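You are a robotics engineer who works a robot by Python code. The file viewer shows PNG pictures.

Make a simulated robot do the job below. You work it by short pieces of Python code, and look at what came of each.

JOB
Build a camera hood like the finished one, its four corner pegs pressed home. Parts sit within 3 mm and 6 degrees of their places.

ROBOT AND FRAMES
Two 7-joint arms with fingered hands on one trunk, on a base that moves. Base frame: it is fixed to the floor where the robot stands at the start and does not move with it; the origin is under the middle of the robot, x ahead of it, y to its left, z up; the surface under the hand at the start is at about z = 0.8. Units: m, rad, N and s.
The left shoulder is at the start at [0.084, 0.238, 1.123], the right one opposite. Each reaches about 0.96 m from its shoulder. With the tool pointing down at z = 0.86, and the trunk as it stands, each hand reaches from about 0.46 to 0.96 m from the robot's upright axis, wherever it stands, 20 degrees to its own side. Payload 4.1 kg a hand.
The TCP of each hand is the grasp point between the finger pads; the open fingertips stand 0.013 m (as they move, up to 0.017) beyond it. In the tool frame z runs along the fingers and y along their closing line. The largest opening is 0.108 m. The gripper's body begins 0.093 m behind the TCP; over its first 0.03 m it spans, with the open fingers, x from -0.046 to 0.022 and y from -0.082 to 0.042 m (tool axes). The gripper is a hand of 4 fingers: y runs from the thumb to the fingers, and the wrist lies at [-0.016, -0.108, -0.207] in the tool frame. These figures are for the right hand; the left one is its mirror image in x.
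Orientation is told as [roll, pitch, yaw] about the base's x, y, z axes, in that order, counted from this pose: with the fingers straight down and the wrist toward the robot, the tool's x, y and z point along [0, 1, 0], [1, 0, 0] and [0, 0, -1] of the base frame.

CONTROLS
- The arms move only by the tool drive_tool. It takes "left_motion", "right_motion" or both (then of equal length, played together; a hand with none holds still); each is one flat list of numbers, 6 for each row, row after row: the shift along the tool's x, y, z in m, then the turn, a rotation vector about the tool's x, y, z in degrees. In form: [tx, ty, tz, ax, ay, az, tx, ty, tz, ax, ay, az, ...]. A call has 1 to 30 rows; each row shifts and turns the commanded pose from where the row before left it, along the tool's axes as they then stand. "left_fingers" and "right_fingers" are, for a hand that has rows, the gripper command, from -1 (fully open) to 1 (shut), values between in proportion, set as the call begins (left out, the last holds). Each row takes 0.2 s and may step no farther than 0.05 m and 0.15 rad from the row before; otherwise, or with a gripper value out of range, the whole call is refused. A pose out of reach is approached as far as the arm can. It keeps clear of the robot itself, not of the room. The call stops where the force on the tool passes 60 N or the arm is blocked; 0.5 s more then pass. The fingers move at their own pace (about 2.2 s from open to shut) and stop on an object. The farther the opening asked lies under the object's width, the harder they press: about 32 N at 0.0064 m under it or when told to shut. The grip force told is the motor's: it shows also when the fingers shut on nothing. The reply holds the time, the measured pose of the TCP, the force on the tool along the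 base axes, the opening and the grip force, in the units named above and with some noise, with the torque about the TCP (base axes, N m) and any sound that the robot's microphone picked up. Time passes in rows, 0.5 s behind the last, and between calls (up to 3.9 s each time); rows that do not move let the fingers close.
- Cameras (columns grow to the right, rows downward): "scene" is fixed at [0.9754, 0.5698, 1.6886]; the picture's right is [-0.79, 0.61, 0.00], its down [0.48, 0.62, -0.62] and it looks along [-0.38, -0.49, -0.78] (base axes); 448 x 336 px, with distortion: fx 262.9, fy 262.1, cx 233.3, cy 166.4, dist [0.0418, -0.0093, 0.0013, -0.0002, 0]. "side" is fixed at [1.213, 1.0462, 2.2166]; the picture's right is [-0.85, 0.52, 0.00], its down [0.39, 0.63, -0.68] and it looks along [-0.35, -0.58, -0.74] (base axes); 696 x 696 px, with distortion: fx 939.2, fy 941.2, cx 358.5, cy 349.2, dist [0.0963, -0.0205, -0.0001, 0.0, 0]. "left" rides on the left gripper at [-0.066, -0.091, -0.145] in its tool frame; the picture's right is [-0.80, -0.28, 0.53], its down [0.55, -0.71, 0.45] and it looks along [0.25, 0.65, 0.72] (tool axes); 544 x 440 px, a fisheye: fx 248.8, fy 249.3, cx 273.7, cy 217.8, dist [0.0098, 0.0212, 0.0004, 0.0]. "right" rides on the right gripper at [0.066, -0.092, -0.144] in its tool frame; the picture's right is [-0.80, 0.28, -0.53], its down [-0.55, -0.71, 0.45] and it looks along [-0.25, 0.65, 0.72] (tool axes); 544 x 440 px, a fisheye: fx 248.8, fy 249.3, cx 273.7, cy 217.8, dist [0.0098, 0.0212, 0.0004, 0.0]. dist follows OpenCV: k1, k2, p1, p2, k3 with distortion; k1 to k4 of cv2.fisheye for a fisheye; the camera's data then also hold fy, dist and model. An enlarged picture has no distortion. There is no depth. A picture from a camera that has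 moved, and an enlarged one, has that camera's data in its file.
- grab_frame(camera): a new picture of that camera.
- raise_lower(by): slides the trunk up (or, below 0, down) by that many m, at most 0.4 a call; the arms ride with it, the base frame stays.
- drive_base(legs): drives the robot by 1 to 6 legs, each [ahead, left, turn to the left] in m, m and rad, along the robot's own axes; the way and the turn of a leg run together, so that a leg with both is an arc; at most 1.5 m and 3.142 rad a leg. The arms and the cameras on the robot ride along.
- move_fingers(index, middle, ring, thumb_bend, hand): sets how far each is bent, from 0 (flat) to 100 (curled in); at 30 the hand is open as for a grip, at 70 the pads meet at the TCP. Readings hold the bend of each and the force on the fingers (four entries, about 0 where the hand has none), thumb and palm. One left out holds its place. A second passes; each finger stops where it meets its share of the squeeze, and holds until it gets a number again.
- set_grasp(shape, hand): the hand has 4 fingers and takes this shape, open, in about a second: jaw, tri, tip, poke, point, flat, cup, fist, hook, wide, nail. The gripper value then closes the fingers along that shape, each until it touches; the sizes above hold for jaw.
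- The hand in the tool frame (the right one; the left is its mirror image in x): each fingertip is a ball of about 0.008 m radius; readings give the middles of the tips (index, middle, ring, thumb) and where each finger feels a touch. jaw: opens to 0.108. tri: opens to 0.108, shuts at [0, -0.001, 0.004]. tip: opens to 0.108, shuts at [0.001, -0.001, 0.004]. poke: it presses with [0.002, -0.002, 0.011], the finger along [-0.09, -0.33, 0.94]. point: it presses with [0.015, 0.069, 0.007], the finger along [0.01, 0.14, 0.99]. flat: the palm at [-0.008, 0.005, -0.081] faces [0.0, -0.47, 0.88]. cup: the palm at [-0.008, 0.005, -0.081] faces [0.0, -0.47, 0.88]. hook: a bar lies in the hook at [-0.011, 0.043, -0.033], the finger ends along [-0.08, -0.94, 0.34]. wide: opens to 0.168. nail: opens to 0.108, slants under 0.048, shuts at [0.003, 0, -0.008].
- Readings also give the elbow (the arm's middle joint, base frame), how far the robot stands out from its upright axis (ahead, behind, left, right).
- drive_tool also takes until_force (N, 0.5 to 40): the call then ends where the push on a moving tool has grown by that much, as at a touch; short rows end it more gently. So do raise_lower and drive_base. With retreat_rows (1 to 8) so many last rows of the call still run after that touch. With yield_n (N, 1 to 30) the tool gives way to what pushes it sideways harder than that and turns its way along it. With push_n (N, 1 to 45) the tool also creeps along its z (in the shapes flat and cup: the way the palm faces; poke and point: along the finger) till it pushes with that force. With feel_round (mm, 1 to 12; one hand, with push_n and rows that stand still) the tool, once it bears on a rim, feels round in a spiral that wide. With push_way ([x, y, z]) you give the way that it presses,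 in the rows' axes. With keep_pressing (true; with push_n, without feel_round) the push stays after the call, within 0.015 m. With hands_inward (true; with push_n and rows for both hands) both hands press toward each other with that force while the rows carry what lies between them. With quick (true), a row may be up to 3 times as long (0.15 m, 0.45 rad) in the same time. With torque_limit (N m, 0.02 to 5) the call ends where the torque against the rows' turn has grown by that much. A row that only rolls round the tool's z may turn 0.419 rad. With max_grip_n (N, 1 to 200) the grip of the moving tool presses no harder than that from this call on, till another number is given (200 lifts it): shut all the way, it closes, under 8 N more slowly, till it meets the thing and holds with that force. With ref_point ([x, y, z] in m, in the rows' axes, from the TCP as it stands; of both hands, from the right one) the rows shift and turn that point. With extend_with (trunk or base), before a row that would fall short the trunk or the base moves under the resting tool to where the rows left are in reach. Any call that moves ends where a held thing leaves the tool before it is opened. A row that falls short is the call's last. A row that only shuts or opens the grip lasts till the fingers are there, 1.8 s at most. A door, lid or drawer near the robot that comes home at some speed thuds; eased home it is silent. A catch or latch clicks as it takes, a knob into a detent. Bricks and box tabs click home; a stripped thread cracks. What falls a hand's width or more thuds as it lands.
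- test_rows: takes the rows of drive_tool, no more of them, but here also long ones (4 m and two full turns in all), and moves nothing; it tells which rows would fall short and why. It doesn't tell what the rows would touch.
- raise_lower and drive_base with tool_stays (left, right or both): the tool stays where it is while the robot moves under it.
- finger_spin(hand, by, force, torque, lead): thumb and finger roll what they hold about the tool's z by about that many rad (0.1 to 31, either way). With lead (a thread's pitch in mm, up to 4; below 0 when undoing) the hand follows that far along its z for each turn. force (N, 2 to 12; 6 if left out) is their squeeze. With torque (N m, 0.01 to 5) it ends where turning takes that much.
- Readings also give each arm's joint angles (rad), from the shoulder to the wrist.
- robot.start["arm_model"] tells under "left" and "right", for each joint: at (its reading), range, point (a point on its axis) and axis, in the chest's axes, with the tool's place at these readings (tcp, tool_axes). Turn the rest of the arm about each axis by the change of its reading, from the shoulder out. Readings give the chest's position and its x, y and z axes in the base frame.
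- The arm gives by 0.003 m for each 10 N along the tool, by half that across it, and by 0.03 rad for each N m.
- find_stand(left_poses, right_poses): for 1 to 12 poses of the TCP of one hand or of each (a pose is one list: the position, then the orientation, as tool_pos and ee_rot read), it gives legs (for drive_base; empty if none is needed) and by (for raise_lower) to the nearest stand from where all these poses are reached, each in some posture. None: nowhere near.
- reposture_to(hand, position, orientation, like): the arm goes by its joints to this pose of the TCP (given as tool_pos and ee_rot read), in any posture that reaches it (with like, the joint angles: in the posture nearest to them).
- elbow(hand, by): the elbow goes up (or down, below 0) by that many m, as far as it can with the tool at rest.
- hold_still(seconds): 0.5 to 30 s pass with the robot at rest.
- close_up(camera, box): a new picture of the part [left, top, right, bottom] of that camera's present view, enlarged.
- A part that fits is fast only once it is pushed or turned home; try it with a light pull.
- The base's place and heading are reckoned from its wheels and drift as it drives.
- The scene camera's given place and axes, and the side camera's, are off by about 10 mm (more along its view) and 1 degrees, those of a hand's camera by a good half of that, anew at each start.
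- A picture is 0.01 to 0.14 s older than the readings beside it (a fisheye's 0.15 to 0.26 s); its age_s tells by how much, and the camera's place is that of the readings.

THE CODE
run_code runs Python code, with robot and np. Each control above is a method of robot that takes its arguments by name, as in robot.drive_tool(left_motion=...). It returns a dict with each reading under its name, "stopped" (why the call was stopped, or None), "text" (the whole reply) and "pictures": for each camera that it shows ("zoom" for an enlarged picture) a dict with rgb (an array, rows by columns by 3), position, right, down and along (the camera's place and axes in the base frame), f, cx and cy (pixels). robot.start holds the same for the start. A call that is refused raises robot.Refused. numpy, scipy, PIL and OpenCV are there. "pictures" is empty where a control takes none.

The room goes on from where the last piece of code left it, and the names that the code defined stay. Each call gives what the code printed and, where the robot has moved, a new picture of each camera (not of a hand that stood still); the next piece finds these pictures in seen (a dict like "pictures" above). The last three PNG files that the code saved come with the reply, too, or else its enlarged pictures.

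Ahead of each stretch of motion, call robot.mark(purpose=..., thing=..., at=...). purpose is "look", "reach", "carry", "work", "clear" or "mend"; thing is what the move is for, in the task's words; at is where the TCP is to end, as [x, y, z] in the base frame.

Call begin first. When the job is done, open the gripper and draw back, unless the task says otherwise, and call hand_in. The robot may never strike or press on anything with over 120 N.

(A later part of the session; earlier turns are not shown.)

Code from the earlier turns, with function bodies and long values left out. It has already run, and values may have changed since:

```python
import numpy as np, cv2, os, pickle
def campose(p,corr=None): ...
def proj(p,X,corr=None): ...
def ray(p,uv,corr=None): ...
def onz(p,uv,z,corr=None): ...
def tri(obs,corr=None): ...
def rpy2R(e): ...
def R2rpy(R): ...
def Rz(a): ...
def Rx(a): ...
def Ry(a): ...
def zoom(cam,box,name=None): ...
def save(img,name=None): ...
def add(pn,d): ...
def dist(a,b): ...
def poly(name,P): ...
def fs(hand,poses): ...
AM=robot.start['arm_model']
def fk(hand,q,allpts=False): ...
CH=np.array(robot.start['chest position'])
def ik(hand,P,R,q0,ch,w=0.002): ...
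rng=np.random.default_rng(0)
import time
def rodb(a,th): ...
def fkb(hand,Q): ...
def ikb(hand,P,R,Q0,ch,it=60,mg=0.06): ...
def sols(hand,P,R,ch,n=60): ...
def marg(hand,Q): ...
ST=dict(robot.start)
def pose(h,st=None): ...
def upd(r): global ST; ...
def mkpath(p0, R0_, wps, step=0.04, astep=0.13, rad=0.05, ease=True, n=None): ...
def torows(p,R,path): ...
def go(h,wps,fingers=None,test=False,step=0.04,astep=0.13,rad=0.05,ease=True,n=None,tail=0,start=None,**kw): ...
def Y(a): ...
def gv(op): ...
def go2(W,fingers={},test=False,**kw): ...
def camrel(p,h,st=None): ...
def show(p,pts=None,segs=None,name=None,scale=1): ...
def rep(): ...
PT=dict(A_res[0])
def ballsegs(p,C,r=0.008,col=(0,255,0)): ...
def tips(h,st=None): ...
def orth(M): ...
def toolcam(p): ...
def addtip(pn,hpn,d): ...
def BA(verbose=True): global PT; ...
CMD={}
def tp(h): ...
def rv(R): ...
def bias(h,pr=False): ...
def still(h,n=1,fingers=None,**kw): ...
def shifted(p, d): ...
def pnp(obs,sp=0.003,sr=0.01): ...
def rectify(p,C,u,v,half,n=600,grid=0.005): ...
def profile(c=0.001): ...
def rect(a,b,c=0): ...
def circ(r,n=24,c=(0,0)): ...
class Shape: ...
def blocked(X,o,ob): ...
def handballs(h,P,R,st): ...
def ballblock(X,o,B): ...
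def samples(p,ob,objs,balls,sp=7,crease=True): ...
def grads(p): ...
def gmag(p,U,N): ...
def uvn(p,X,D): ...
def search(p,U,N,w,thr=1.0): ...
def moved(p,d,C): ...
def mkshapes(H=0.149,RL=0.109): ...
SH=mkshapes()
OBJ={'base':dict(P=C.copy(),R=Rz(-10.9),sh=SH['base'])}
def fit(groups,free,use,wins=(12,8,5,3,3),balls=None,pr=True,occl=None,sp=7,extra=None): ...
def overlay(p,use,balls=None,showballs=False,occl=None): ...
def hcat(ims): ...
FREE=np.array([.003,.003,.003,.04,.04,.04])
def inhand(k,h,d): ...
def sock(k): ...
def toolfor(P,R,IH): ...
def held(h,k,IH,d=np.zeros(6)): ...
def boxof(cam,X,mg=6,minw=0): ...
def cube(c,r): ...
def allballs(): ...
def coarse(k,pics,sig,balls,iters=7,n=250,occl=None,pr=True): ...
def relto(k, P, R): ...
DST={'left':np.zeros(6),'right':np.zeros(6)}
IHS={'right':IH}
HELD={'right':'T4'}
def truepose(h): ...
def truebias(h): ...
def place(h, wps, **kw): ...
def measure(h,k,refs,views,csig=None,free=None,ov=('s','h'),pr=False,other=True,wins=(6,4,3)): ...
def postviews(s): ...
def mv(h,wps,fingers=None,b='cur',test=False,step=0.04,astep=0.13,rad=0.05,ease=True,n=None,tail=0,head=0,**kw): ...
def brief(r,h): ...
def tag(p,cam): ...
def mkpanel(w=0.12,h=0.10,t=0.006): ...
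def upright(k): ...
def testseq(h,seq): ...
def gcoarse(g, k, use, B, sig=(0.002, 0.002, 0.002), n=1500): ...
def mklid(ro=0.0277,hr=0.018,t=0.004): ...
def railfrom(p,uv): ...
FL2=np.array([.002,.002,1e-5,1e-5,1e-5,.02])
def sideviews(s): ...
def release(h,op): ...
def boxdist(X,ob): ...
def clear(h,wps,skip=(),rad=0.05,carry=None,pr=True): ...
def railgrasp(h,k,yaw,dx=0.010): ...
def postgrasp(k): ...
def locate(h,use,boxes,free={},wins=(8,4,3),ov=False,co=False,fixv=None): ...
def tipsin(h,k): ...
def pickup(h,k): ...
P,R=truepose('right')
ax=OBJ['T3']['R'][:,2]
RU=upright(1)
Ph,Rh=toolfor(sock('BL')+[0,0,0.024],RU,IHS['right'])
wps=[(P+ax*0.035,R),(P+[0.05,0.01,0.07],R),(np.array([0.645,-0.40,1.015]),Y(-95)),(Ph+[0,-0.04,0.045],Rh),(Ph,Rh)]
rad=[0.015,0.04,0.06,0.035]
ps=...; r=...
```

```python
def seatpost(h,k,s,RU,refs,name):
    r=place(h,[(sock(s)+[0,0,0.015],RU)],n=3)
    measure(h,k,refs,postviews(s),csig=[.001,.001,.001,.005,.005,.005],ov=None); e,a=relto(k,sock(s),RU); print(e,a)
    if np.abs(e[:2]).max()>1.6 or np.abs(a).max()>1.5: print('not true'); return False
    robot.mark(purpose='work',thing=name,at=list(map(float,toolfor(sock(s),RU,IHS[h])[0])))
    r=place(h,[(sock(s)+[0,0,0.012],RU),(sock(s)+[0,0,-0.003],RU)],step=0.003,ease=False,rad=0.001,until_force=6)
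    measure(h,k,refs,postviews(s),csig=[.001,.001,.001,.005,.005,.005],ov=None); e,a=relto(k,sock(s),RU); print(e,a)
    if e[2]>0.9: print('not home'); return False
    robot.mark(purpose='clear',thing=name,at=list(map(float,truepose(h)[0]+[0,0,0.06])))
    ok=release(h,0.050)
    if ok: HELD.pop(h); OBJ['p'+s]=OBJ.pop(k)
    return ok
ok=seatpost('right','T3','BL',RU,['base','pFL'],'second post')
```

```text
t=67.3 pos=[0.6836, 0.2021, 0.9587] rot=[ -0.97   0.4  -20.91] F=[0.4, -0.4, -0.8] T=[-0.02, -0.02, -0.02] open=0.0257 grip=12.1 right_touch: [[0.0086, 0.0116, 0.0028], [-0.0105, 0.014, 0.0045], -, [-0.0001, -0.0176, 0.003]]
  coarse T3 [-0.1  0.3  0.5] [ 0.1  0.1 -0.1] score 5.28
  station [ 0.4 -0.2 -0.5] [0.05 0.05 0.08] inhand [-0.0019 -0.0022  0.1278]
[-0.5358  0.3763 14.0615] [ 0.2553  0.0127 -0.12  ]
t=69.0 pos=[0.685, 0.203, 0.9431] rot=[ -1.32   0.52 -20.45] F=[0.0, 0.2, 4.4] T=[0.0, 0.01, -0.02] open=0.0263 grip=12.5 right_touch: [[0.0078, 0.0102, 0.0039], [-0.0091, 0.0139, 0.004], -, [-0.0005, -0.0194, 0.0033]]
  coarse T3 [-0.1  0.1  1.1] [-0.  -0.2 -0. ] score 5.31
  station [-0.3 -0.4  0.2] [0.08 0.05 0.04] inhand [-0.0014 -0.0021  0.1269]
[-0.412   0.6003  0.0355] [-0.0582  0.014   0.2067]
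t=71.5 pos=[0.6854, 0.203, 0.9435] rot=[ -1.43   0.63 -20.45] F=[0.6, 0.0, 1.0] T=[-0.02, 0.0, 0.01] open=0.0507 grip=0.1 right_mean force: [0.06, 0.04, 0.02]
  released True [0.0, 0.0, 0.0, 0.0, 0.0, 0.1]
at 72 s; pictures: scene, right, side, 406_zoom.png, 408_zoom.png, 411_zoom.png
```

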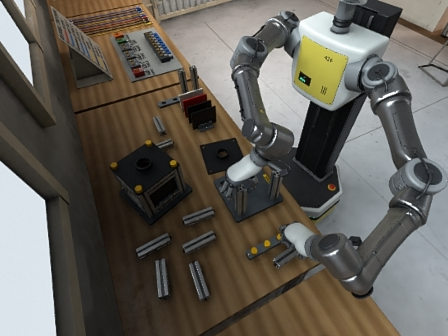

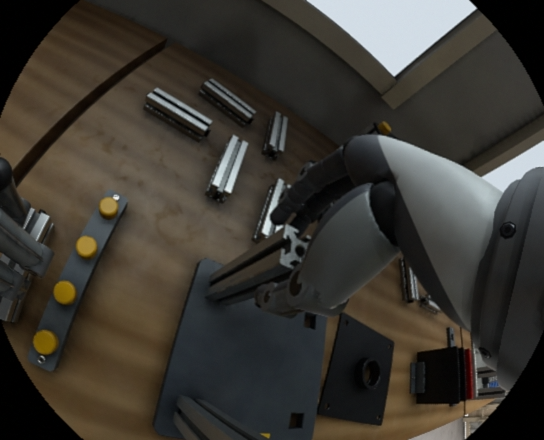

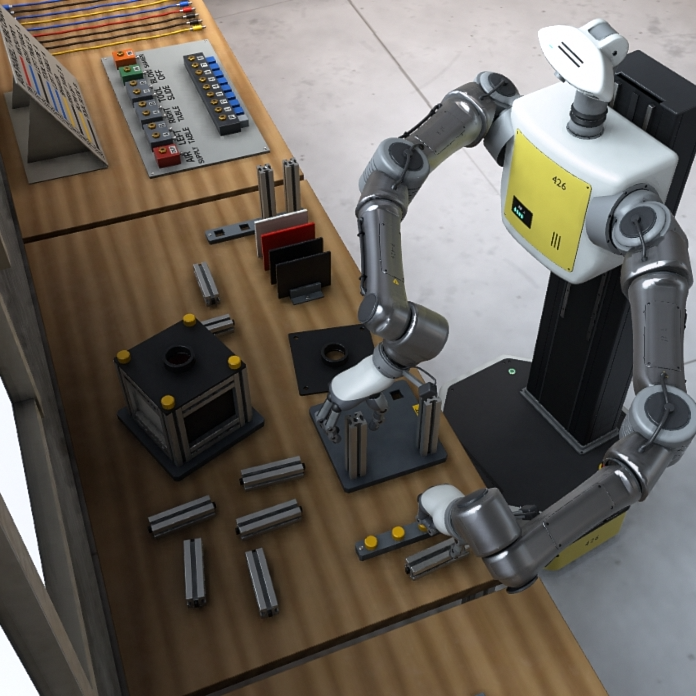

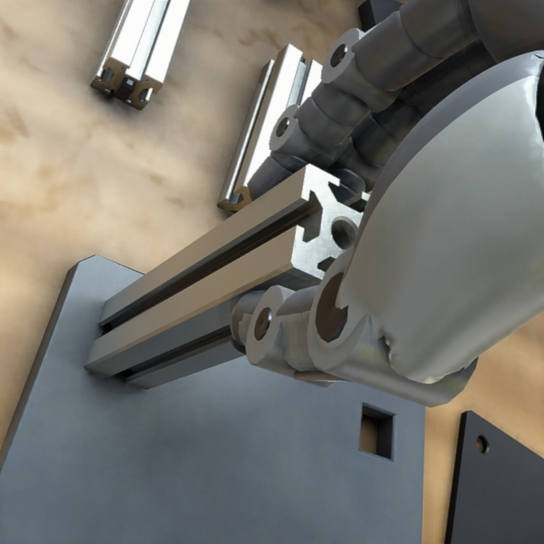

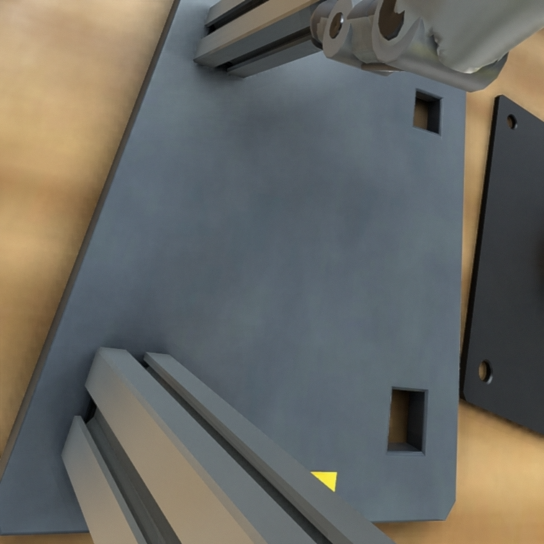

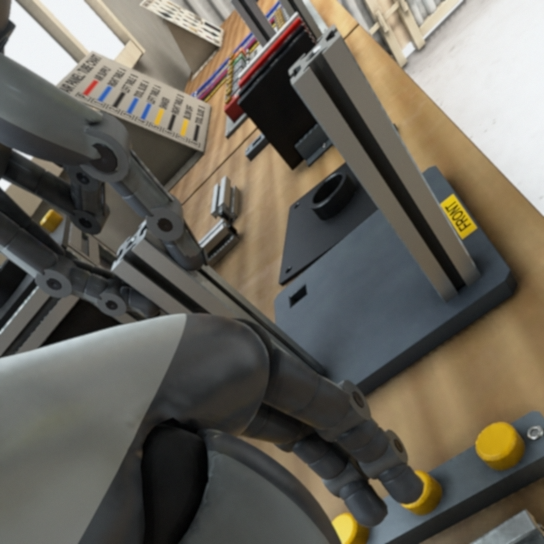

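```python
def postgrasp(k):
    Rp=Rz(rv(OBJ[k]['R'])[2]); R=Rp@Y(-90-13.4)
    return OBJ[k]['P']+[0,0,0.149-0.022]+Rp@np.array([0.004,-0.0004,0])-R@np.array([-0.001,-0.0028,0]),R
def getpost(k,name,others):
    G,RG=postgrasp(k); P,R=truepose('right')
    wps=[(P+[0,0,0.06],R),(G+[0.01,0.06,0.06],RG),(G+[0,0,0.045],RG)]; rad=[0.02,0.04]
    assert clear('right',wps,rad=rad)>0.002 and mv('right',wps,test=True,rad=rad)
    robot.mark(purpose='reach',thing=name,at=list(map(float,G)))
    mv('right',wps,rad=rad); DST['right']=np.array([-.001,-.0005,.001,0,0,0])
    ps,res=locate('right',[k]+others,[[170,225,370,365],[210,225,300,315]],co=True)
    P,R=truepose('right'); print('  hover err',(P-G)*1000)
    assert np.abs((P-G)[:2]).max()<0.008
    mv('right',[(G+[0,0,0.028],RG),(G,RG)],step=0.018,rad=0.008)
    still('right',4,fingers=1,max_grip_n=12)
    if ST['right_finger_force']<10: still('right',2)
    ps,res=locate('right',[k]+others,[[180,190,330,330]],free={k:FREE},fixv=cube(OBJ[k]['P']+[0,0,0.08],[.04,.04,.09]))
    t=tipsin('right',k); print(t,rv(OBJ[k]['R']),ST['right_finger forces'])
    save(overlay(ps['h'][0],[k],allballs()))
    assert abs(t[2,1])>18.5 and min(ST['right_finger forces'][:2])>2
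    pickup('right',k)
def bringpost(k,s,name,mids,refs):
    P,R=truepose('right'); ax=OBJ[k]['R'][:,2]; RU=upright(1)
    Ph,Rh=toolfor(sock(s)+[0,0,0.024],RU,IHS['right'])
    wps=[(P+ax*0.035,R)]+mids(P,R,Ph,Rh)+[(Ph,Rh)]; rad=[0.015]+[0.05]*(len(wps)-3)+[0.035]
    assert clear('right',wps,rad=rad,carry=k)>0.012 and mv('right',wps,test=True,rad=rad)
    robot.mark(purpose='carry',thing=name,at=list(map(float,Ph)))
    mv('right',[(P+ax*0.016,R)],step=0.008,ease=False); mv('right',wps,rad=rad)
    DST['right']=np.array([0,-.001,-.0005,0,0,0])
    measure('right',k,refs,postviews(s),csig=[.002,.002,.001,.02,.02,.03],free={q:FREE for q in refs[1:]})
    print(relto(k,sock(s),RU),tipsin('right',k))
getpost('T2','third post',['T1'])
bringpost('T2','BR','third post',lambda P,R,Ph,Rh:[(P+[0.01,0.0,0.135],R),(np.array([0.56,-0.27,1.08]),Y(-80)),(Ph+[-0.005,-0.03,0.06],Rh)],['base','pFL','pBL'])
```

```text
clearance pBL:6(@0/0) T2:14(@80/42) T1:31(@80/42) pFL:71(@0/9)
23 rows: every row is in reach
t=77.3 pos=[0.4727, -0.5148, 0.9819] rot=[   0.06   -0.06 -114.31] F=[0.5, 0.4, -0.8] T=[0.0, 0.02, -0.01] open=0.0507 grip=0.1
  gcoarse [-2.6  0.4  2.7] 5.12
  hover err [-6.3664  0.6989 42.0081]
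t=78.6 pos=[0.4793, -0.5135, 0.9396] rot=[   0.      0.17 -114.76] F=[0.1, -0.4, 0.5] T=[0.0, 0.02, 0.0] open=0.0507 grip=0.0
t=80.7 pos=[0.4789, -0.5138, 0.9393] rot=[   0.      0.17 -114.76] F=[-0.5, -0.7, -1.0] T=[0.01, 0.05, 0.03] open=0.0273 grip=12.1 right_mean force: [-0.05, 0.04, 0.0] right_touch: [[0.0085, 0.0111, 0.0038], [-0.0103, 0.0148, 0.0043], -, [0.0001, -0.0177, 0.0034]]
[[ 11.5 -21.4 122.5]
 [ -9.2 -20.3 122. ]
 [  8.5  20.1 124.1]] [ -0.6497   0.0901 -13.228 ] [5.4, 4.4, 0.0, 0.1, 9.6, 0.1]
  clearance table:22(@0/207) T1:23(@0/47) base:25(@76/87) panD:43(@19/207)
22 rows: every row is in reach
t=81.6 pos=[0.4786, -0.5156, 0.956] rot=[   0.      0.29 -114.76] F=[-0.4, 0.2, -0.5] T=[0.03, 0.01, -0.03] open=0.0253 grip=11.9 right_touch: [[0.0083, 0.0109, 0.0034], [-0.01, 0.0148, 0.0044], -, [0.0003, -0.0182, 0.0035]]
t=87.0 pos=[0.6632, 0.0641, 0.9674] rot=[ -0.23   0.8  -22.23] F=[0.3, 0.0, -1.2] T=[0.02, -0.01, -0.01] open=0.0264 grip=11.9 right_touch: [[0.0078, 0.0111, 0.0039], [-0.0094, 0.0133, 0.0029], -, [0.0002, -0.0178, 0.0038]]
  coarse T2 [-0.7  0.1 -0.3] [ 0.5  1.4 -1.6] score 5.20
  station [-0.1  0.2 -0.2] [-0.04  0.09 -0.03] inhand [-0.0054 -0.004   0.1268]
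(array([ 1.8815, -0.4489, 24.1176]), array([-0.0765,  1.4715, -1.3301])) [[ 10.2 -20.7 121.9]
 [ -7.2 -20.7 123. ]
 [  7.5  20.  124.4]]
at 87 s; pictures: scene, right, side, v0041.png, v0042.png
```

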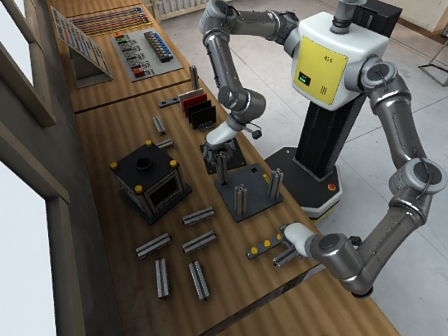

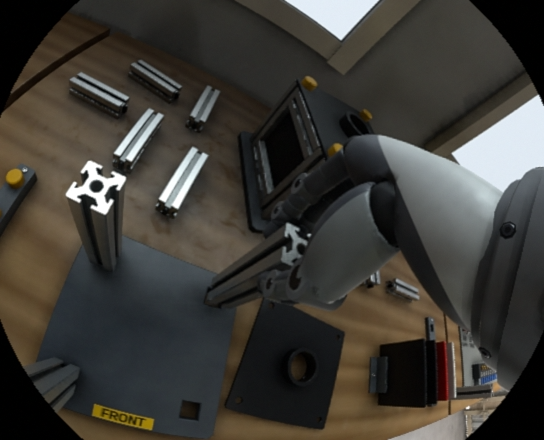

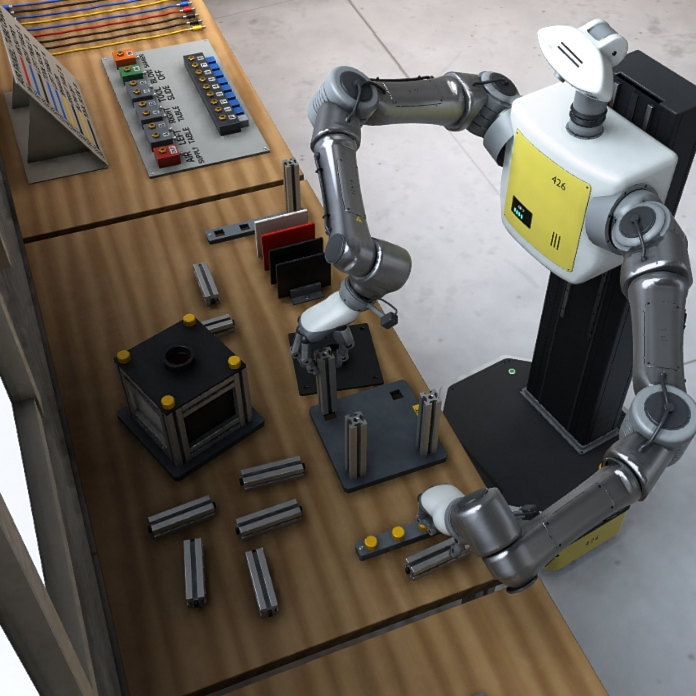

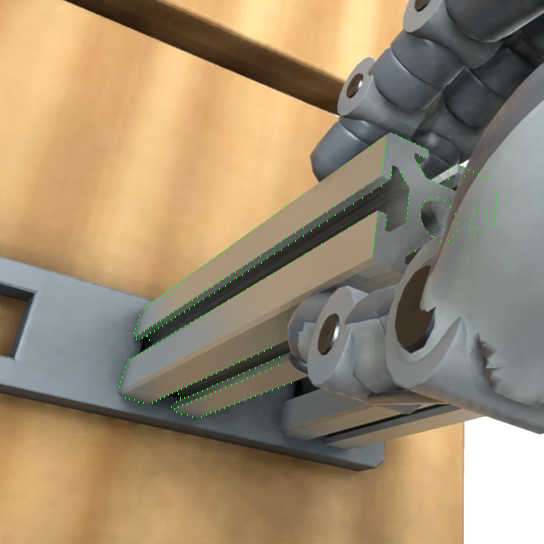

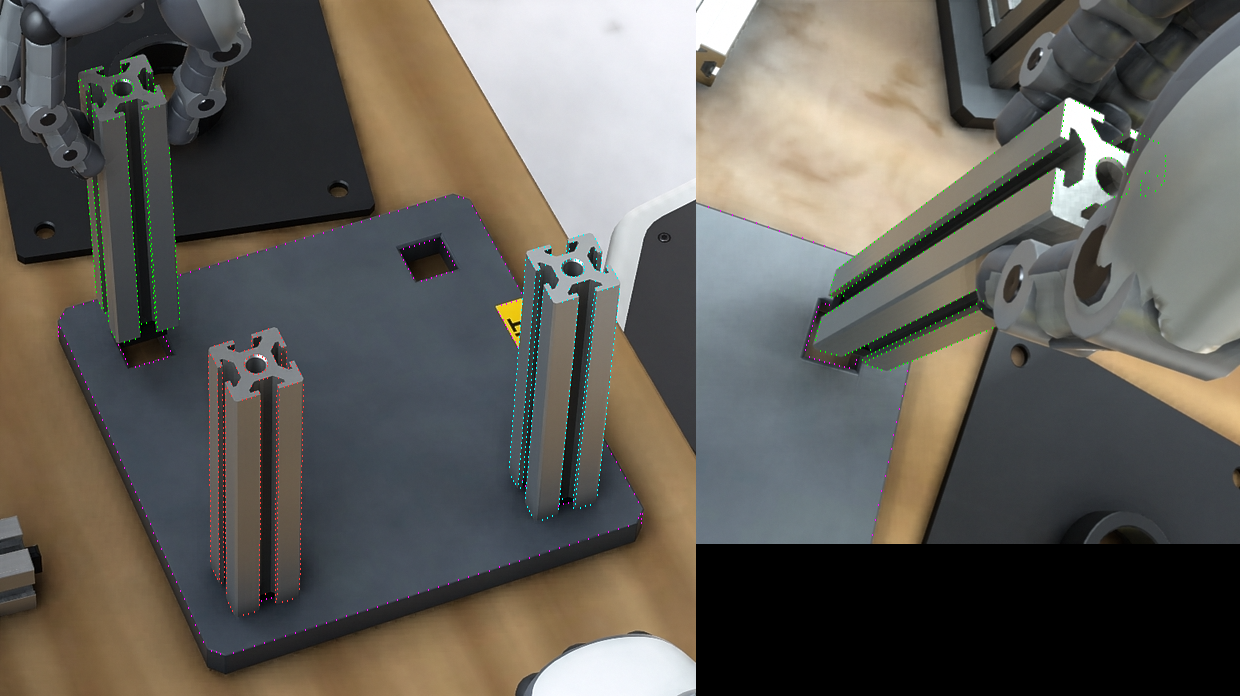

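```python
ok=seatpost('right','T2','BR',upright(1),['base','pFL','pBL'],'third post')
assert ok
print('cmd vs reading rot',rv(pose('right')[1]@CMD['right'][1].T))
getpost('T1','fourth post',[])
bringpost('T1','FR','fourth post',lambda P,R,Ph,Rh:[(P+[0.01,0.0,0.135],R),(np.array([0.50,-0.25,1.08]),Y(-75)),(Ph+[-0.005,-0.03,0.06],Rh)],['base','pFL','pBL','pBR'])
```

```text
t=88.2 pos=[0.6586, 0.067, 0.9595] rot=[  0.06  -0.74 -20.97] F=[0.5, 0.1, -0.7] T=[-0.03, -0.01, 0.03] open=0.0265 grip=12.1 right_touch: [[0.0092, 0.0096, 0.0033], [-0.0109, 0.0134, 0.0031], -, [-0.0001, -0.0175, 0.0033]]
  coarse T2 [0.3 0.6 0.3] [ 0.1 -0.4  0.1] score 5.07
  station [-0.8 -1.  -1.3] [-0.01 -0.02  0.01] inhand [-0.0035 -0.0032  0.1266]
[ 0.794   1.9515 15.2364] [ 0.6779 -0.599   0.1737]
not true
Traceback (most recent call last):
  File "code57", line 3, in <module>
    assert ok
           ^^
AssertionError
at 88 s; pictures: scene, right, side, 482_zoom.png, 484_zoom.png, 487_zoom.png
```

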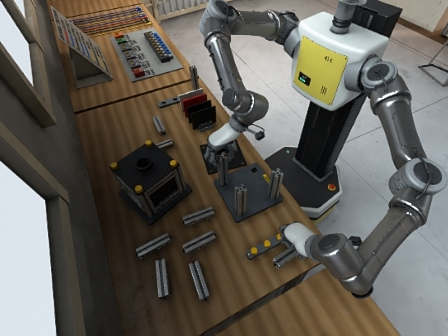

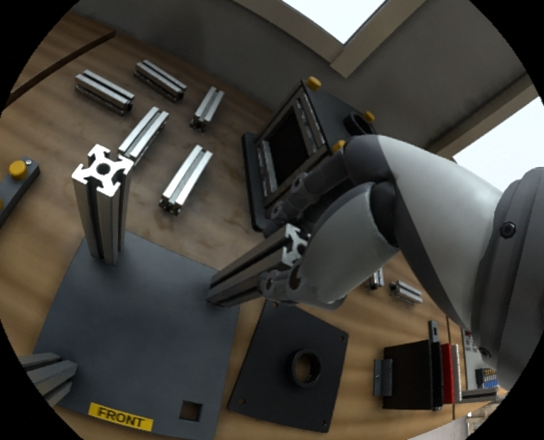

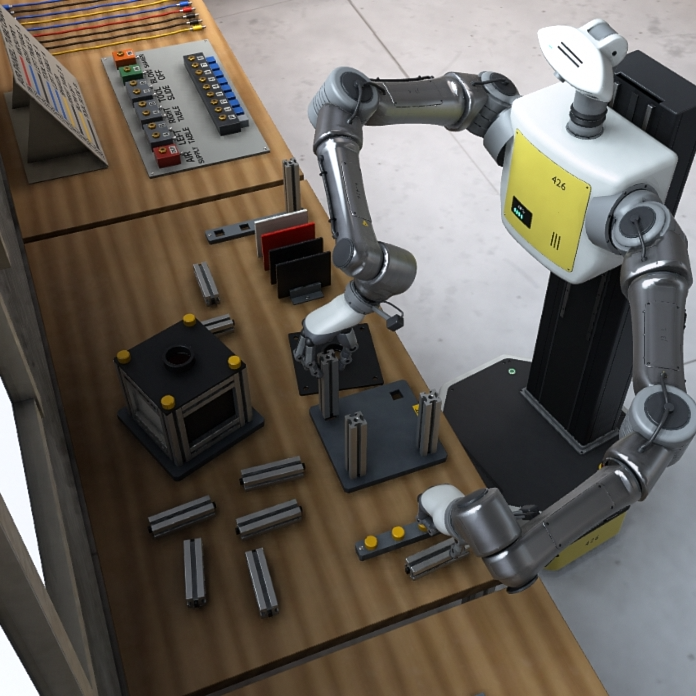

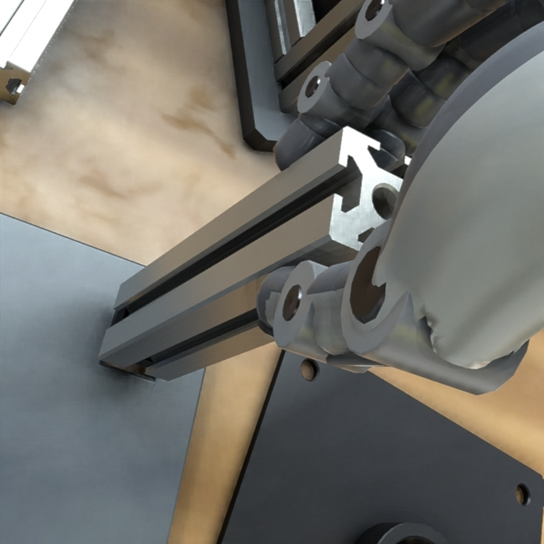

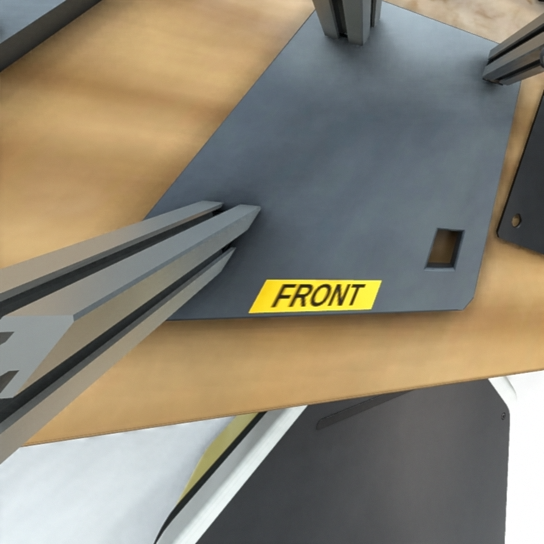

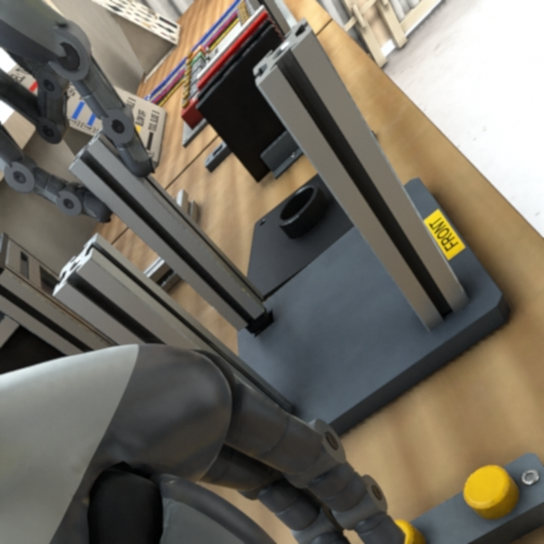

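```python
def seat2(h,k,s,RU,refs,name):
    robot.mark(purpose='work',thing=name,at=list(map(float,toolfor(sock(s),RU,IHS[h])[0])))
    r=place(h,[(sock(s)+[0,0,0.0135],RU),(sock(s)+[0,0,-0.003],RU)],step=0.0028,ease=False,rad=0.0005,until_force=6)
    measure(h,k,refs,postviews(s),csig=[.001,.001,.001,.005,.005,.005],ov=None); e,a=relto(k,sock(s),RU); print(e,a)
    if e[2]>0.9: print('not home'); return False
    robot.mark(purpose='clear',thing=name,at=list(map(float,truepose(h)[0]+[0,0,0.06])))
    ok=release(h,0.050)
    if ok: HELD.pop(h); OBJ['p'+s]=OBJ.pop(k)
    return ok
ok=seat2('right','T2','BR',upright(1),['base','pFL','pBL'],'third post')
assert ok
print('cmd vs reading rot',rv(pose('right')[1]@CMD['right'][1].T))
getpost('T1','fourth post',[])
bringpost('T1','FR','fourth post',lambda P,R,Ph,Rh:[(P+[0.01,0.0,0.135],R),(np.array([0.50,-0.25,1.08]),Y(-75)),(Ph+[-0.005,-0.03,0.06],Rh)],['base','pFL','pBL','pBR'])
```

```text
t=90.0 pos=[0.6592, 0.0648, 0.9416] rot=[ -0.46  -0.52 -20.86] F=[0.8, 0.4, 3.8] T=[0.03, 0.0, 0.01] open=0.0266 grip=12.0 right_touch: [[0.0091, 0.0105, 0.0043], [-0.0093, 0.0142, 0.0033], -, [0.001, -0.0178, 0.0017]]
  coarse T2 [-0.1 -0.5  0.5] [-0.2  0.1 -0. ] score 5.09
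  station [-1.   0.5  0.4] [-0.04  0.08 -0.06] inhand [-0.0044 -0.0034  0.1258]
[ 0.1553 -0.5142 -0.1787] [-0.1811 -0.1191  0.022 ]
t=92.6 pos=[0.6599, 0.0668, 0.9434] rot=[ -0.57  -0.52 -20.86] F=[0.3, -0.1, -0.3] T=[0.0, -0.01, 0.0] open=0.0497 grip=0.1 right_mean force: [-0.15, -0.17, 0.57]
  released True [0.1, 0.0, 0.0, 0.0, 0.0, 0.1]
cmd vs reading rot [ 0.1221 -0.1205 -0.1676]
  clearance pBR:5(@1/0) T1:13(@68/42) panB:79(@43/42) panD:80(@54/42)
20 rows: every row is in reach
t=97.6 pos=[0.4141, -0.5047, 0.9839] rot=[  -0.17   -0.06 -114.19] F=[1.2, -0.4, 0.1] T=[-0.03, 0.0, -0.02] open=0.0497 grip=0.1
  gcoarse [-1.9 -0.4  1.5] 5.13
  hover err [-5.0406 -1.0704 42.9716]
t=98.8 pos=[0.4182, -0.502, 0.9393] rot=[   0.23   -0.11 -114.13] F=[0.0, -0.2, 0.1] T=[0.0, 0.03, -0.01] open=0.0497 grip=0.2
t=100.7 pos=[0.4181, -0.5022, 0.9391] rot=[   0.11   -0.11 -114.13] F=[-0.8, 0.0, 0.2] T=[0.01, 0.02, 0.0] open=0.0281 grip=12.1 right_mean force: [-0.1, -0.1, 0.15] right_touch: [[0.0087, 0.0111, 0.0041], [-0.0108, 0.0145, 0.003], -, [-0.0006, -0.0184, 0.003]]
[[ 10.6 -21.  122.2]
 [ -9.  -22.4 122.4]
 [  7.6  19.9 123.2]] [ -0.8726   0.1971 -12.7311] [5.7, 3.5, 0.0, 0.1, 9.1, 0.0]
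  clearance table:21(@0/207) base:25(@76/87) panD:42(@19/207) panB:43(@30/207)
22 rows: every row is in reach
t=101.6 pos=[0.4196, -0.5032, 0.9563] rot=[   0.23   -0.11 -114.13] F=[0.2, 1.2, -1.1] T=[-0.01, 0.01, -0.03] open=0.0253 grip=11.9 right_touch: [[0.0084, 0.0095, 0.0041], [-0.0098, 0.0144, 0.0042], -, [-0.0003, -0.0179, 0.0035]]
t=107.1 pos=[0.5241, 0.0934, 0.9676] rot=[  0.11   0.34 -22.29] F=[-0.4, -0.9, -1.6] T=[0.01, -0.06, 0.03] open=0.0252 grip=12.0 right_touch: [[0.0087, 0.0113, 0.004], [-0.0096, 0.0135, 0.0034], -, [0.0001, -0.0173, 0.0023]]
  coarse T1 [ 0.1  0.6 -0.2] [ 1.1 -0.1 -0.7] score 5.18
  station [-0.8 -0.6 -1.8] [-0.08  0.16  0.01] inhand [-0.0024 -0.0024  0.1262]
(array([ 2.2134,  4.2038, 23.2903]), array([ 0.894 , -0.073 , -0.8234])) [[ 10.3 -21.2 122. ]
 [ -8.9 -22.1 123.1]
 [  7.3  19.6 123.9]]
at 107 s; pictures: scene, right, side, v0043.png, v0044.png
```

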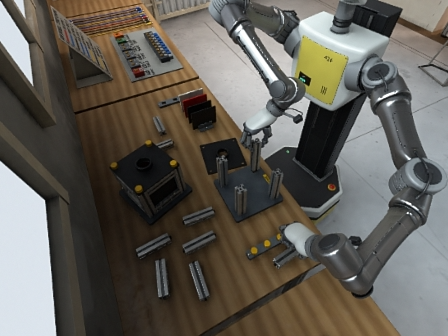

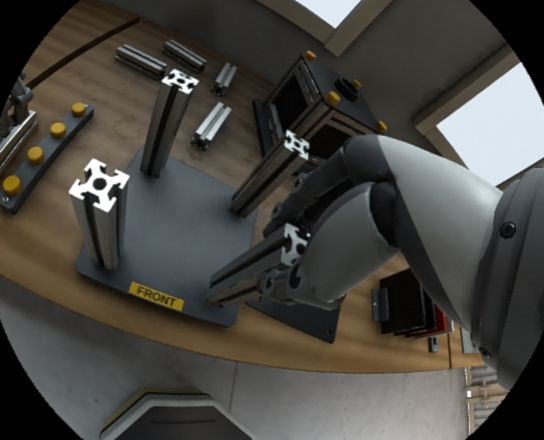

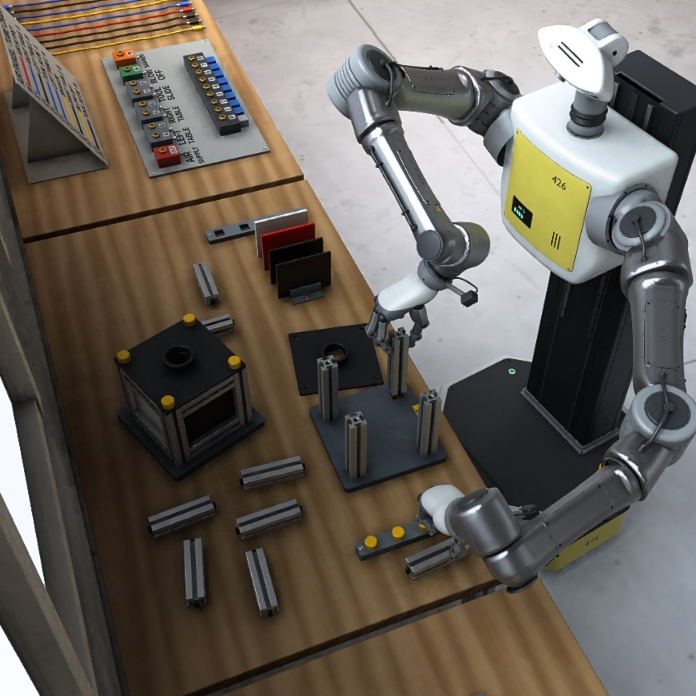

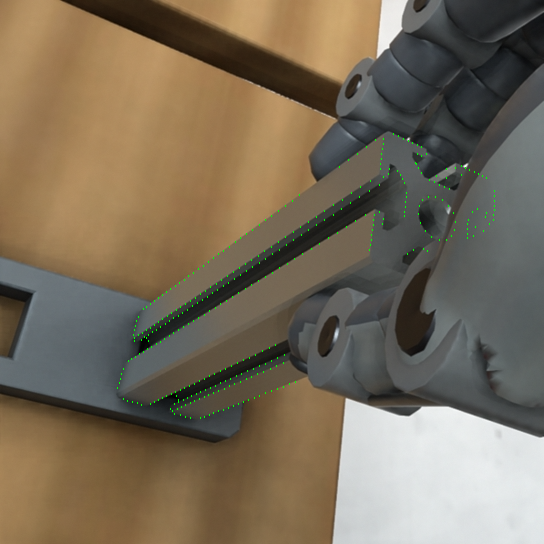

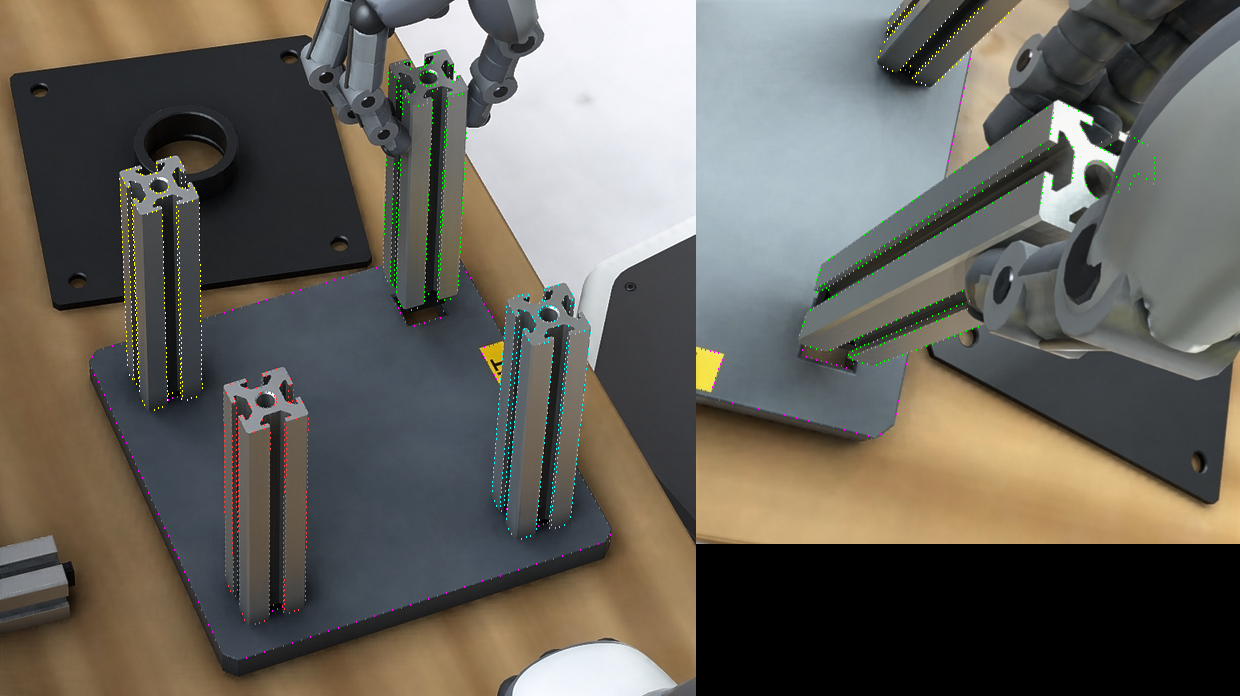

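```python
refs=['base','pFL','pBL','pBR']
place('right',[(sock('FR')+[0,0,0.0155],upright(1))],n=3)
measure('right','T1',refs,postviews('FR'),csig=[.001,.001,.001,.005,.005,.005],ov=None); e,a=relto('T1',sock('FR'),upright(1)); print(e,a)
assert np.abs(e[:2]).max()<2.5
ok=seat2('right','T1','FR',upright(1),refs,'fourth post'); assert ok
Gg,Rg=railgrasp('right','g',-12); P,R=truepose('right')
wps=[(P+[0,0,0.06],R),(np.array([0.64,-0.2,0.99]),Rg),(Gg+[0,0.02,0.12],Rg),(Gg+[0,0,0.05],Rg)]; rad=[0.02,0.08,0.04]
c=clear('right',wps,rad=rad); assert c>0.002 and mv('right',wps,test=True,rad=rad)
robot.mark(purpose='reach',thing='lower rail',at=list(map(float,Gg)))
mv('right',wps,rad=rad,fingers=gv(0.048))
z=zoom('right',boxof('right',cube(OBJ['model']['P']+[0,0,0.07],[.11,.11,.1]))); save(z['rgb'])
```

```text
t=108.2 pos=[0.5205, 0.0899, 0.96] rot=[ -0.46   0.52 -21.31] F=[0.8, -0.1, -0.7] T=[0.01, -0.01, 0.01] open=0.0248 grip=12.0 right_touch: [[0.0088, 0.0113, 0.0053], [-0.0094, 0.0138, 0.0044], -, [-0.0001, -0.0183, 0.0036]]
  coarse T1 [ 0.2 -0.4 -0.2] [-0.4  0.5  0.1] score 5.05
  station [ 0.4 -0.2 -1.7] [0.05 0.15 0.04] inhand [-0.004  -0.003   0.1264]
[-1.019 -2.099 15.655] [-0.3741  0.7137  0.2246]
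t=110.4 pos=[0.5207, 0.0917, 0.9426] rot=[ -0.29   0.06 -21.83] F=[0.8, -0.7, 1.5] T=[0.0, 0.05, -0.02] open=0.0258 grip=11.7 right_touch: [[0.01, 0.0103, 0.0046], [-0.0105, 0.0136, 0.0035], -, [0.0002, -0.0178, 0.0026]] stopped in row 7 (right hand): the force on the tool changed by as much as was asked; the commanded pose now lies on the row's line, as far along as t
  coarse T1 [0.3 0.2 0.3] [-0.  -0.1  0. ] score 5.09
  station [-0.3 -0.7 -0.3] [-0.02  0.1   0.06] inhand [-0.0033 -0.0026  0.1258]
[-0.042   0.097   0.1979] [-0.0514 -0.1213  0.0314]
t=112.1 pos=[0.5207, 0.0915, 0.9423] rot=[ -0.29   0.06 -21.83] F=[0.6, 0.3, 0.6] T=[0.0, 0.0, 0.02] open=0.051 grip=0.1 right_mean force: [0.09, 0.22, 0.35]
  released True [0.0, 0.1, 0.0, 0.0, 0.1, 0.0]
  clearance pFR:6(@1/0) g:39(@60/42) pBR:58(@11/25) table:65(@60/24)
17 rows: every row is in reach
t=116.5 pos=[0.6936, -0.3833, 0.8797] rot=[  0.11  -0.17 -11.75] F=[0.2, -0.3, -1.0] T=[-0.01, -0.03, -0.01] open=0.0483 grip=0.0
at 117 s; pictures: scene, right, side, v0045.png
```

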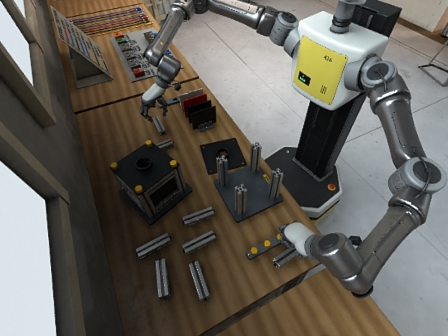

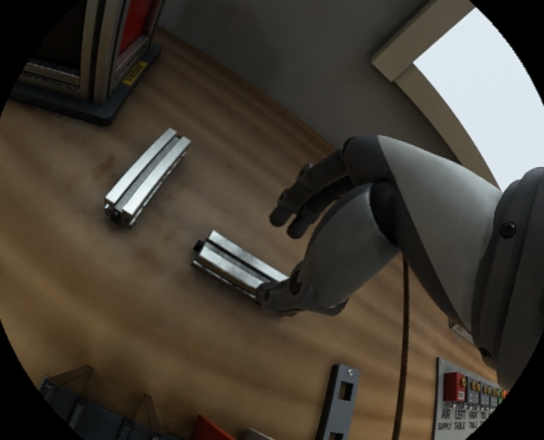

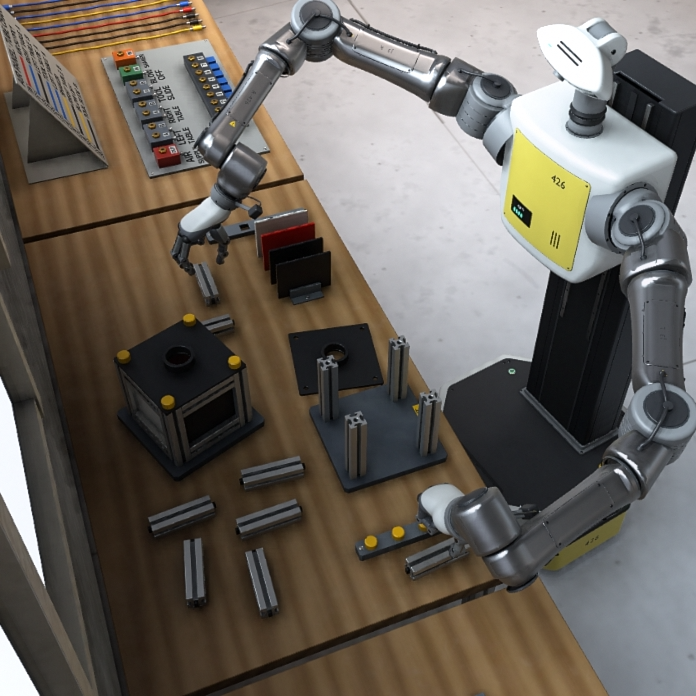

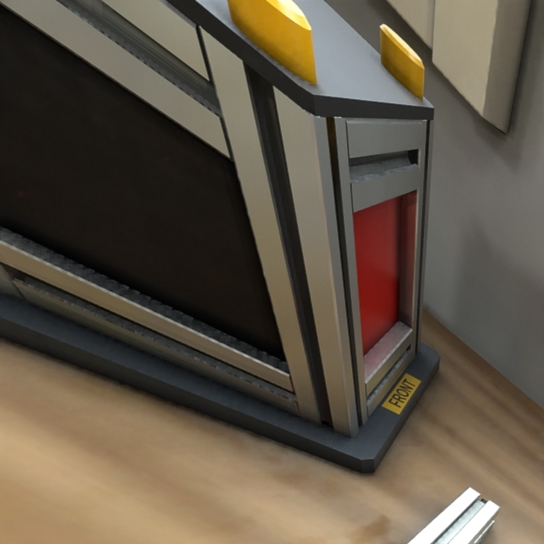

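```python
def side(s):
    a,b={'front':('FR','FL'),'left':('FL','BL'),'back':('BR','BL'),'right':('FR','BR')}[s]; return (sock(a)+sock(b))/2
def famsol(h,P,yaw,stand,n=24,R=None):
    dx,dy,th,dz=stand; Q=Rz(-th); p=Q@(np.array(P)-[dx,dy,0]); R=Q@(Y(yaw) if R is None else R)
    lo,hi=np.array(AM[h]['range']).T; q0=np.array(ST[h+'_joint angles']); Q0=q0+rng.normal(0,1,(n,7))*[.5,.5,.6,.3,.5,.1,1.2]
    Qs,e,pts=ikb(h,p,R,Q0,CH+[0,0,dz],it=40)
    ok=(e<7e-4)&(Qs[:,5]>0.25)&(pts[:,3,2]>0.95)&(Qs[:,4]<0.3)
    if not ok.any(): return None
    m=marg(h,Qs[ok]); return m.max(),Qs[ok][m.argmax()]
def hz(s,z): return np.r_[side(s)[:2],z]
T={'left':[(k,OBJ[k]['P']+[0,0,.013],y) for k,y in zip('abcde',(-105,-100,-97,-22.5,-15))]+[('Rlo',hz('right',.845),-101),('Rhi',hz('right',1.01),-101),('Lhi',hz('left',1.01),-101),('Llo',hz('left',.92),-101),('Blo',hz('back',.845),-11),('Bhi',hz('back',1.01),-11),('Blo2',hz('back',.845),-191),('Bhi2',hz('back',1.01),-191),('Fhi2',hz('front',1.01),-191),('P1',PT['P1'],-101),('P4',PT['P4'],-101),('FR',sock('FR')+[0,0,.17],-101),('BR',sock('BR')+[0,0,.17],-101)],
   'right':[('pA',(0.519,-0.265,0.89),-101),('pAh',(0.519,-0.265,1.05),-101),('pD',(0.492,-0.412,0.89),-101),('F',hz('front',.92),-11),('Fh',hz('front',1.06),-11),('B',hz('back',.92),-11),('R',hz('right',.92),-101),('Rh',hz('right',1.06),-101),('L',hz('left',.92),-101),('Lh',hz('left',1.06),-101),('h',OBJ['h']['P']+[0,0,.013],-99),('lid',OBJ['lid']['P']+[0,0,.015],-21),('lid2',OBJ['lid']['P']+[0,0,.015],-66),('top',OBJ['base']['P']+[0,0,.18],-56)]}
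t0=time.time()
for stand in [(0,0,0,0),(0.12,0,0,0),(0.22,0,0,0),(0.20,0.05,-11,0),(0.17,0.0,-11,0),(0.22,0.1,-11,0)]:
    print(stand)
    for h in T:
        out=[]
        for n,P,y in T[h]:
            s=famsol(h,P,y,stand); out.append(n+':'+('--' if s is None else '%.2f'%s[0]))
        print('  ',h,' '.join(out))
print(time.time()-t0)
```

```text
(0, 0, 0, 0)
   left a:-- b:-- c:-- d:-- e:-- Rlo:1.05 Rhi:0.92 Lhi:0.79 Llo:0.85 Blo:0.72 Bhi:0.68 Blo2:0.17 Bhi2:-- Fhi2:0.28 P1:0.81 P4:-- FR:0.77 BR:0.86
   right pA:0.45 pAh:0.30 pD:0.43 F:0.64 Fh:0.69 B:0.69 R:0.30 Rh:0.14 L:-- Lh:-- h:0.43 lid:0.63 lid2:0.57 top:0.44
(0.12, 0, 0, 0)
   left a:0.82 b:0.51 c:-- d:0.12 e:0.21 Rlo:0.65 Rhi:0.60 Lhi:0.71 Llo:0.71 Blo:0.41 Bhi:0.44 Blo2:0.46 Bhi2:0.26 Fhi2:0.40 P1:0.85 P4:0.81 FR:0.39 BR:0.82
   right pA:0.32 pAh:0.32 pD:0.24 F:0.56 Fh:0.60 B:0.70 R:0.47 Rh:0.33 L:0.13 Lh:-- h:0.47 lid:0.32 lid2:0.57 top:0.51
(0.22, 0, 0, 0)
   left a:0.99 b:0.90 c:0.24 d:0.11 e:0.13 Rlo:0.34 Rhi:0.31 Lhi:0.42 Llo:0.41 Blo:0.10 Bhi:-- Blo2:0.49 Bhi2:0.32 Fhi2:0.33 P1:0.62 P4:0.88 FR:0.09 BR:0.51
   right pA:-- pAh:0.07 pD:-- F:0.44 Fh:0.51 B:0.65 R:0.53 Rh:0.40 L:0.23 Lh:0.23 h:0.49 lid:0.13 lid2:0.38 top:0.49
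(0.2, 0.05, -11, 0)
   left a:1.02 b:0.98 c:0.59 d:-- e:0.30 Rlo:0.28 Rhi:0.25 Lhi:0.35 Llo:0.33 Blo:-- Bhi:-- Blo2:0.59 Bhi2:0.35 Fhi2:0.31 P1:0.51 P4:0.86 FR:0.08 BR:0.45
   right pA:0.20 pAh:0.24 pD:0.18 F:0.45 Fh:0.49 B:0.62 R:0.48 Rh:0.41 L:0.16 Lh:0.21 h:0.51 lid:0.17 lid2:0.44 top:0.48
(0.17, 0.0, -11, 0)
   left a:0.99 b:0.88 c:0.15 d:0.15 e:0.09 Rlo:0.36 Rhi:0.33 Lhi:0.47 Llo:0.46 Blo:0.11 Bhi:0.17 Blo2:0.52 Bhi2:0.28 Fhi2:0.33 P1:0.69 P4:0.92 FR:0.12 BR:0.52
   right pA:0.32 pAh:0.35 pD:0.22 F:0.38 Fh:0.53 B:0.51 R:0.37 Rh:0.31 L:-- Lh:-- h:0.50 lid:0.34 lid2:0.57 top:0.38
(0.22, 0.1, -11, 0)
   left a:0.98 b:1.03 c:0.69 d:0.26 e:0.61 Rlo:0.10 Rhi:0.21 Lhi:0.27 Llo:0.25 Blo:0.07 Bhi:0.08 Blo2:0.65 Bhi2:0.37 Fhi2:0.34 P1:0.39 P4:0.75 FR:-- BR:0.43
   right pA:0.14 pAh:0.18 pD:0.19 F:0.38 Fh:0.42 B:0.59 R:0.58 Rh:0.43 L:0.30 Lh:0.33 h:0.50 lid:-- lid2:0.30 top:0.52
18.753024101257324
at 117 s; pictures: none, as the robot has not moved
```

```python
DST['right']=np.zeros(6)
def railbox(k,m=0.01): return OBJ[k]['P']+cube([0,0,0],np.array([0.055+m,0.015+m,0.016]))@OBJ[k]['R'].T
ps,res=locate('right',['g','h','model'],[railbox('g'),railbox('h'),[20,40,170,135]],co=True,ov=False,free={'g':FL2*0.3,'h':FL2*0.3},fixv=np.vstack([railbox('g'),railbox('h')]))
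print(DST['right'][:3]*1000,np.degrees(DST['right'][3:]),truepose('right')[0],OBJ['g']['P'],OBJ['h']['P'])
Ph=tp('right')[0]
z=moved(zoom('right',[180,220,230,280]),DST['right'],Ph); z2=moved(zoom('right',[95,185,145,235]),DST['right'],Ph)
Rr=OBJ['h']['R']; e=OBJ['h']['P']-Rr[:,0]*0.0545
ims=[rectify(z2,e-Rr[:,0]*0.006,-Rr[:,1],Rr[:,2],0.02,n=500),rectify(z2,e,-Rr[:,1],Rr[:,2],0.02,n=500)]
Rr=OBJ['g']['R']; e=OBJ['g']['P']-Rr[:,0]*0.0545
ims+=[rectify(z,e+Rr[:,1]*(-0.0033),Rr[:,0],Rr[:,2],0.02,n=500)]
save(hcat([z['rgb'],z2['rgb']])); save(hcat(ims))
```

```text
gcoarse [-1.8 -1.2  0.1] 4.37
[ 0.0398 -0.0382 -0.    ] [-0.     0.     0.074] [ 0.6936 -0.3833  0.8797] [ 0.6917 -0.3931  0.817 ] [ 0.7543 -0.2662  0.817 ]
at 117 s; pictures: v0046.png, v0047.png
```

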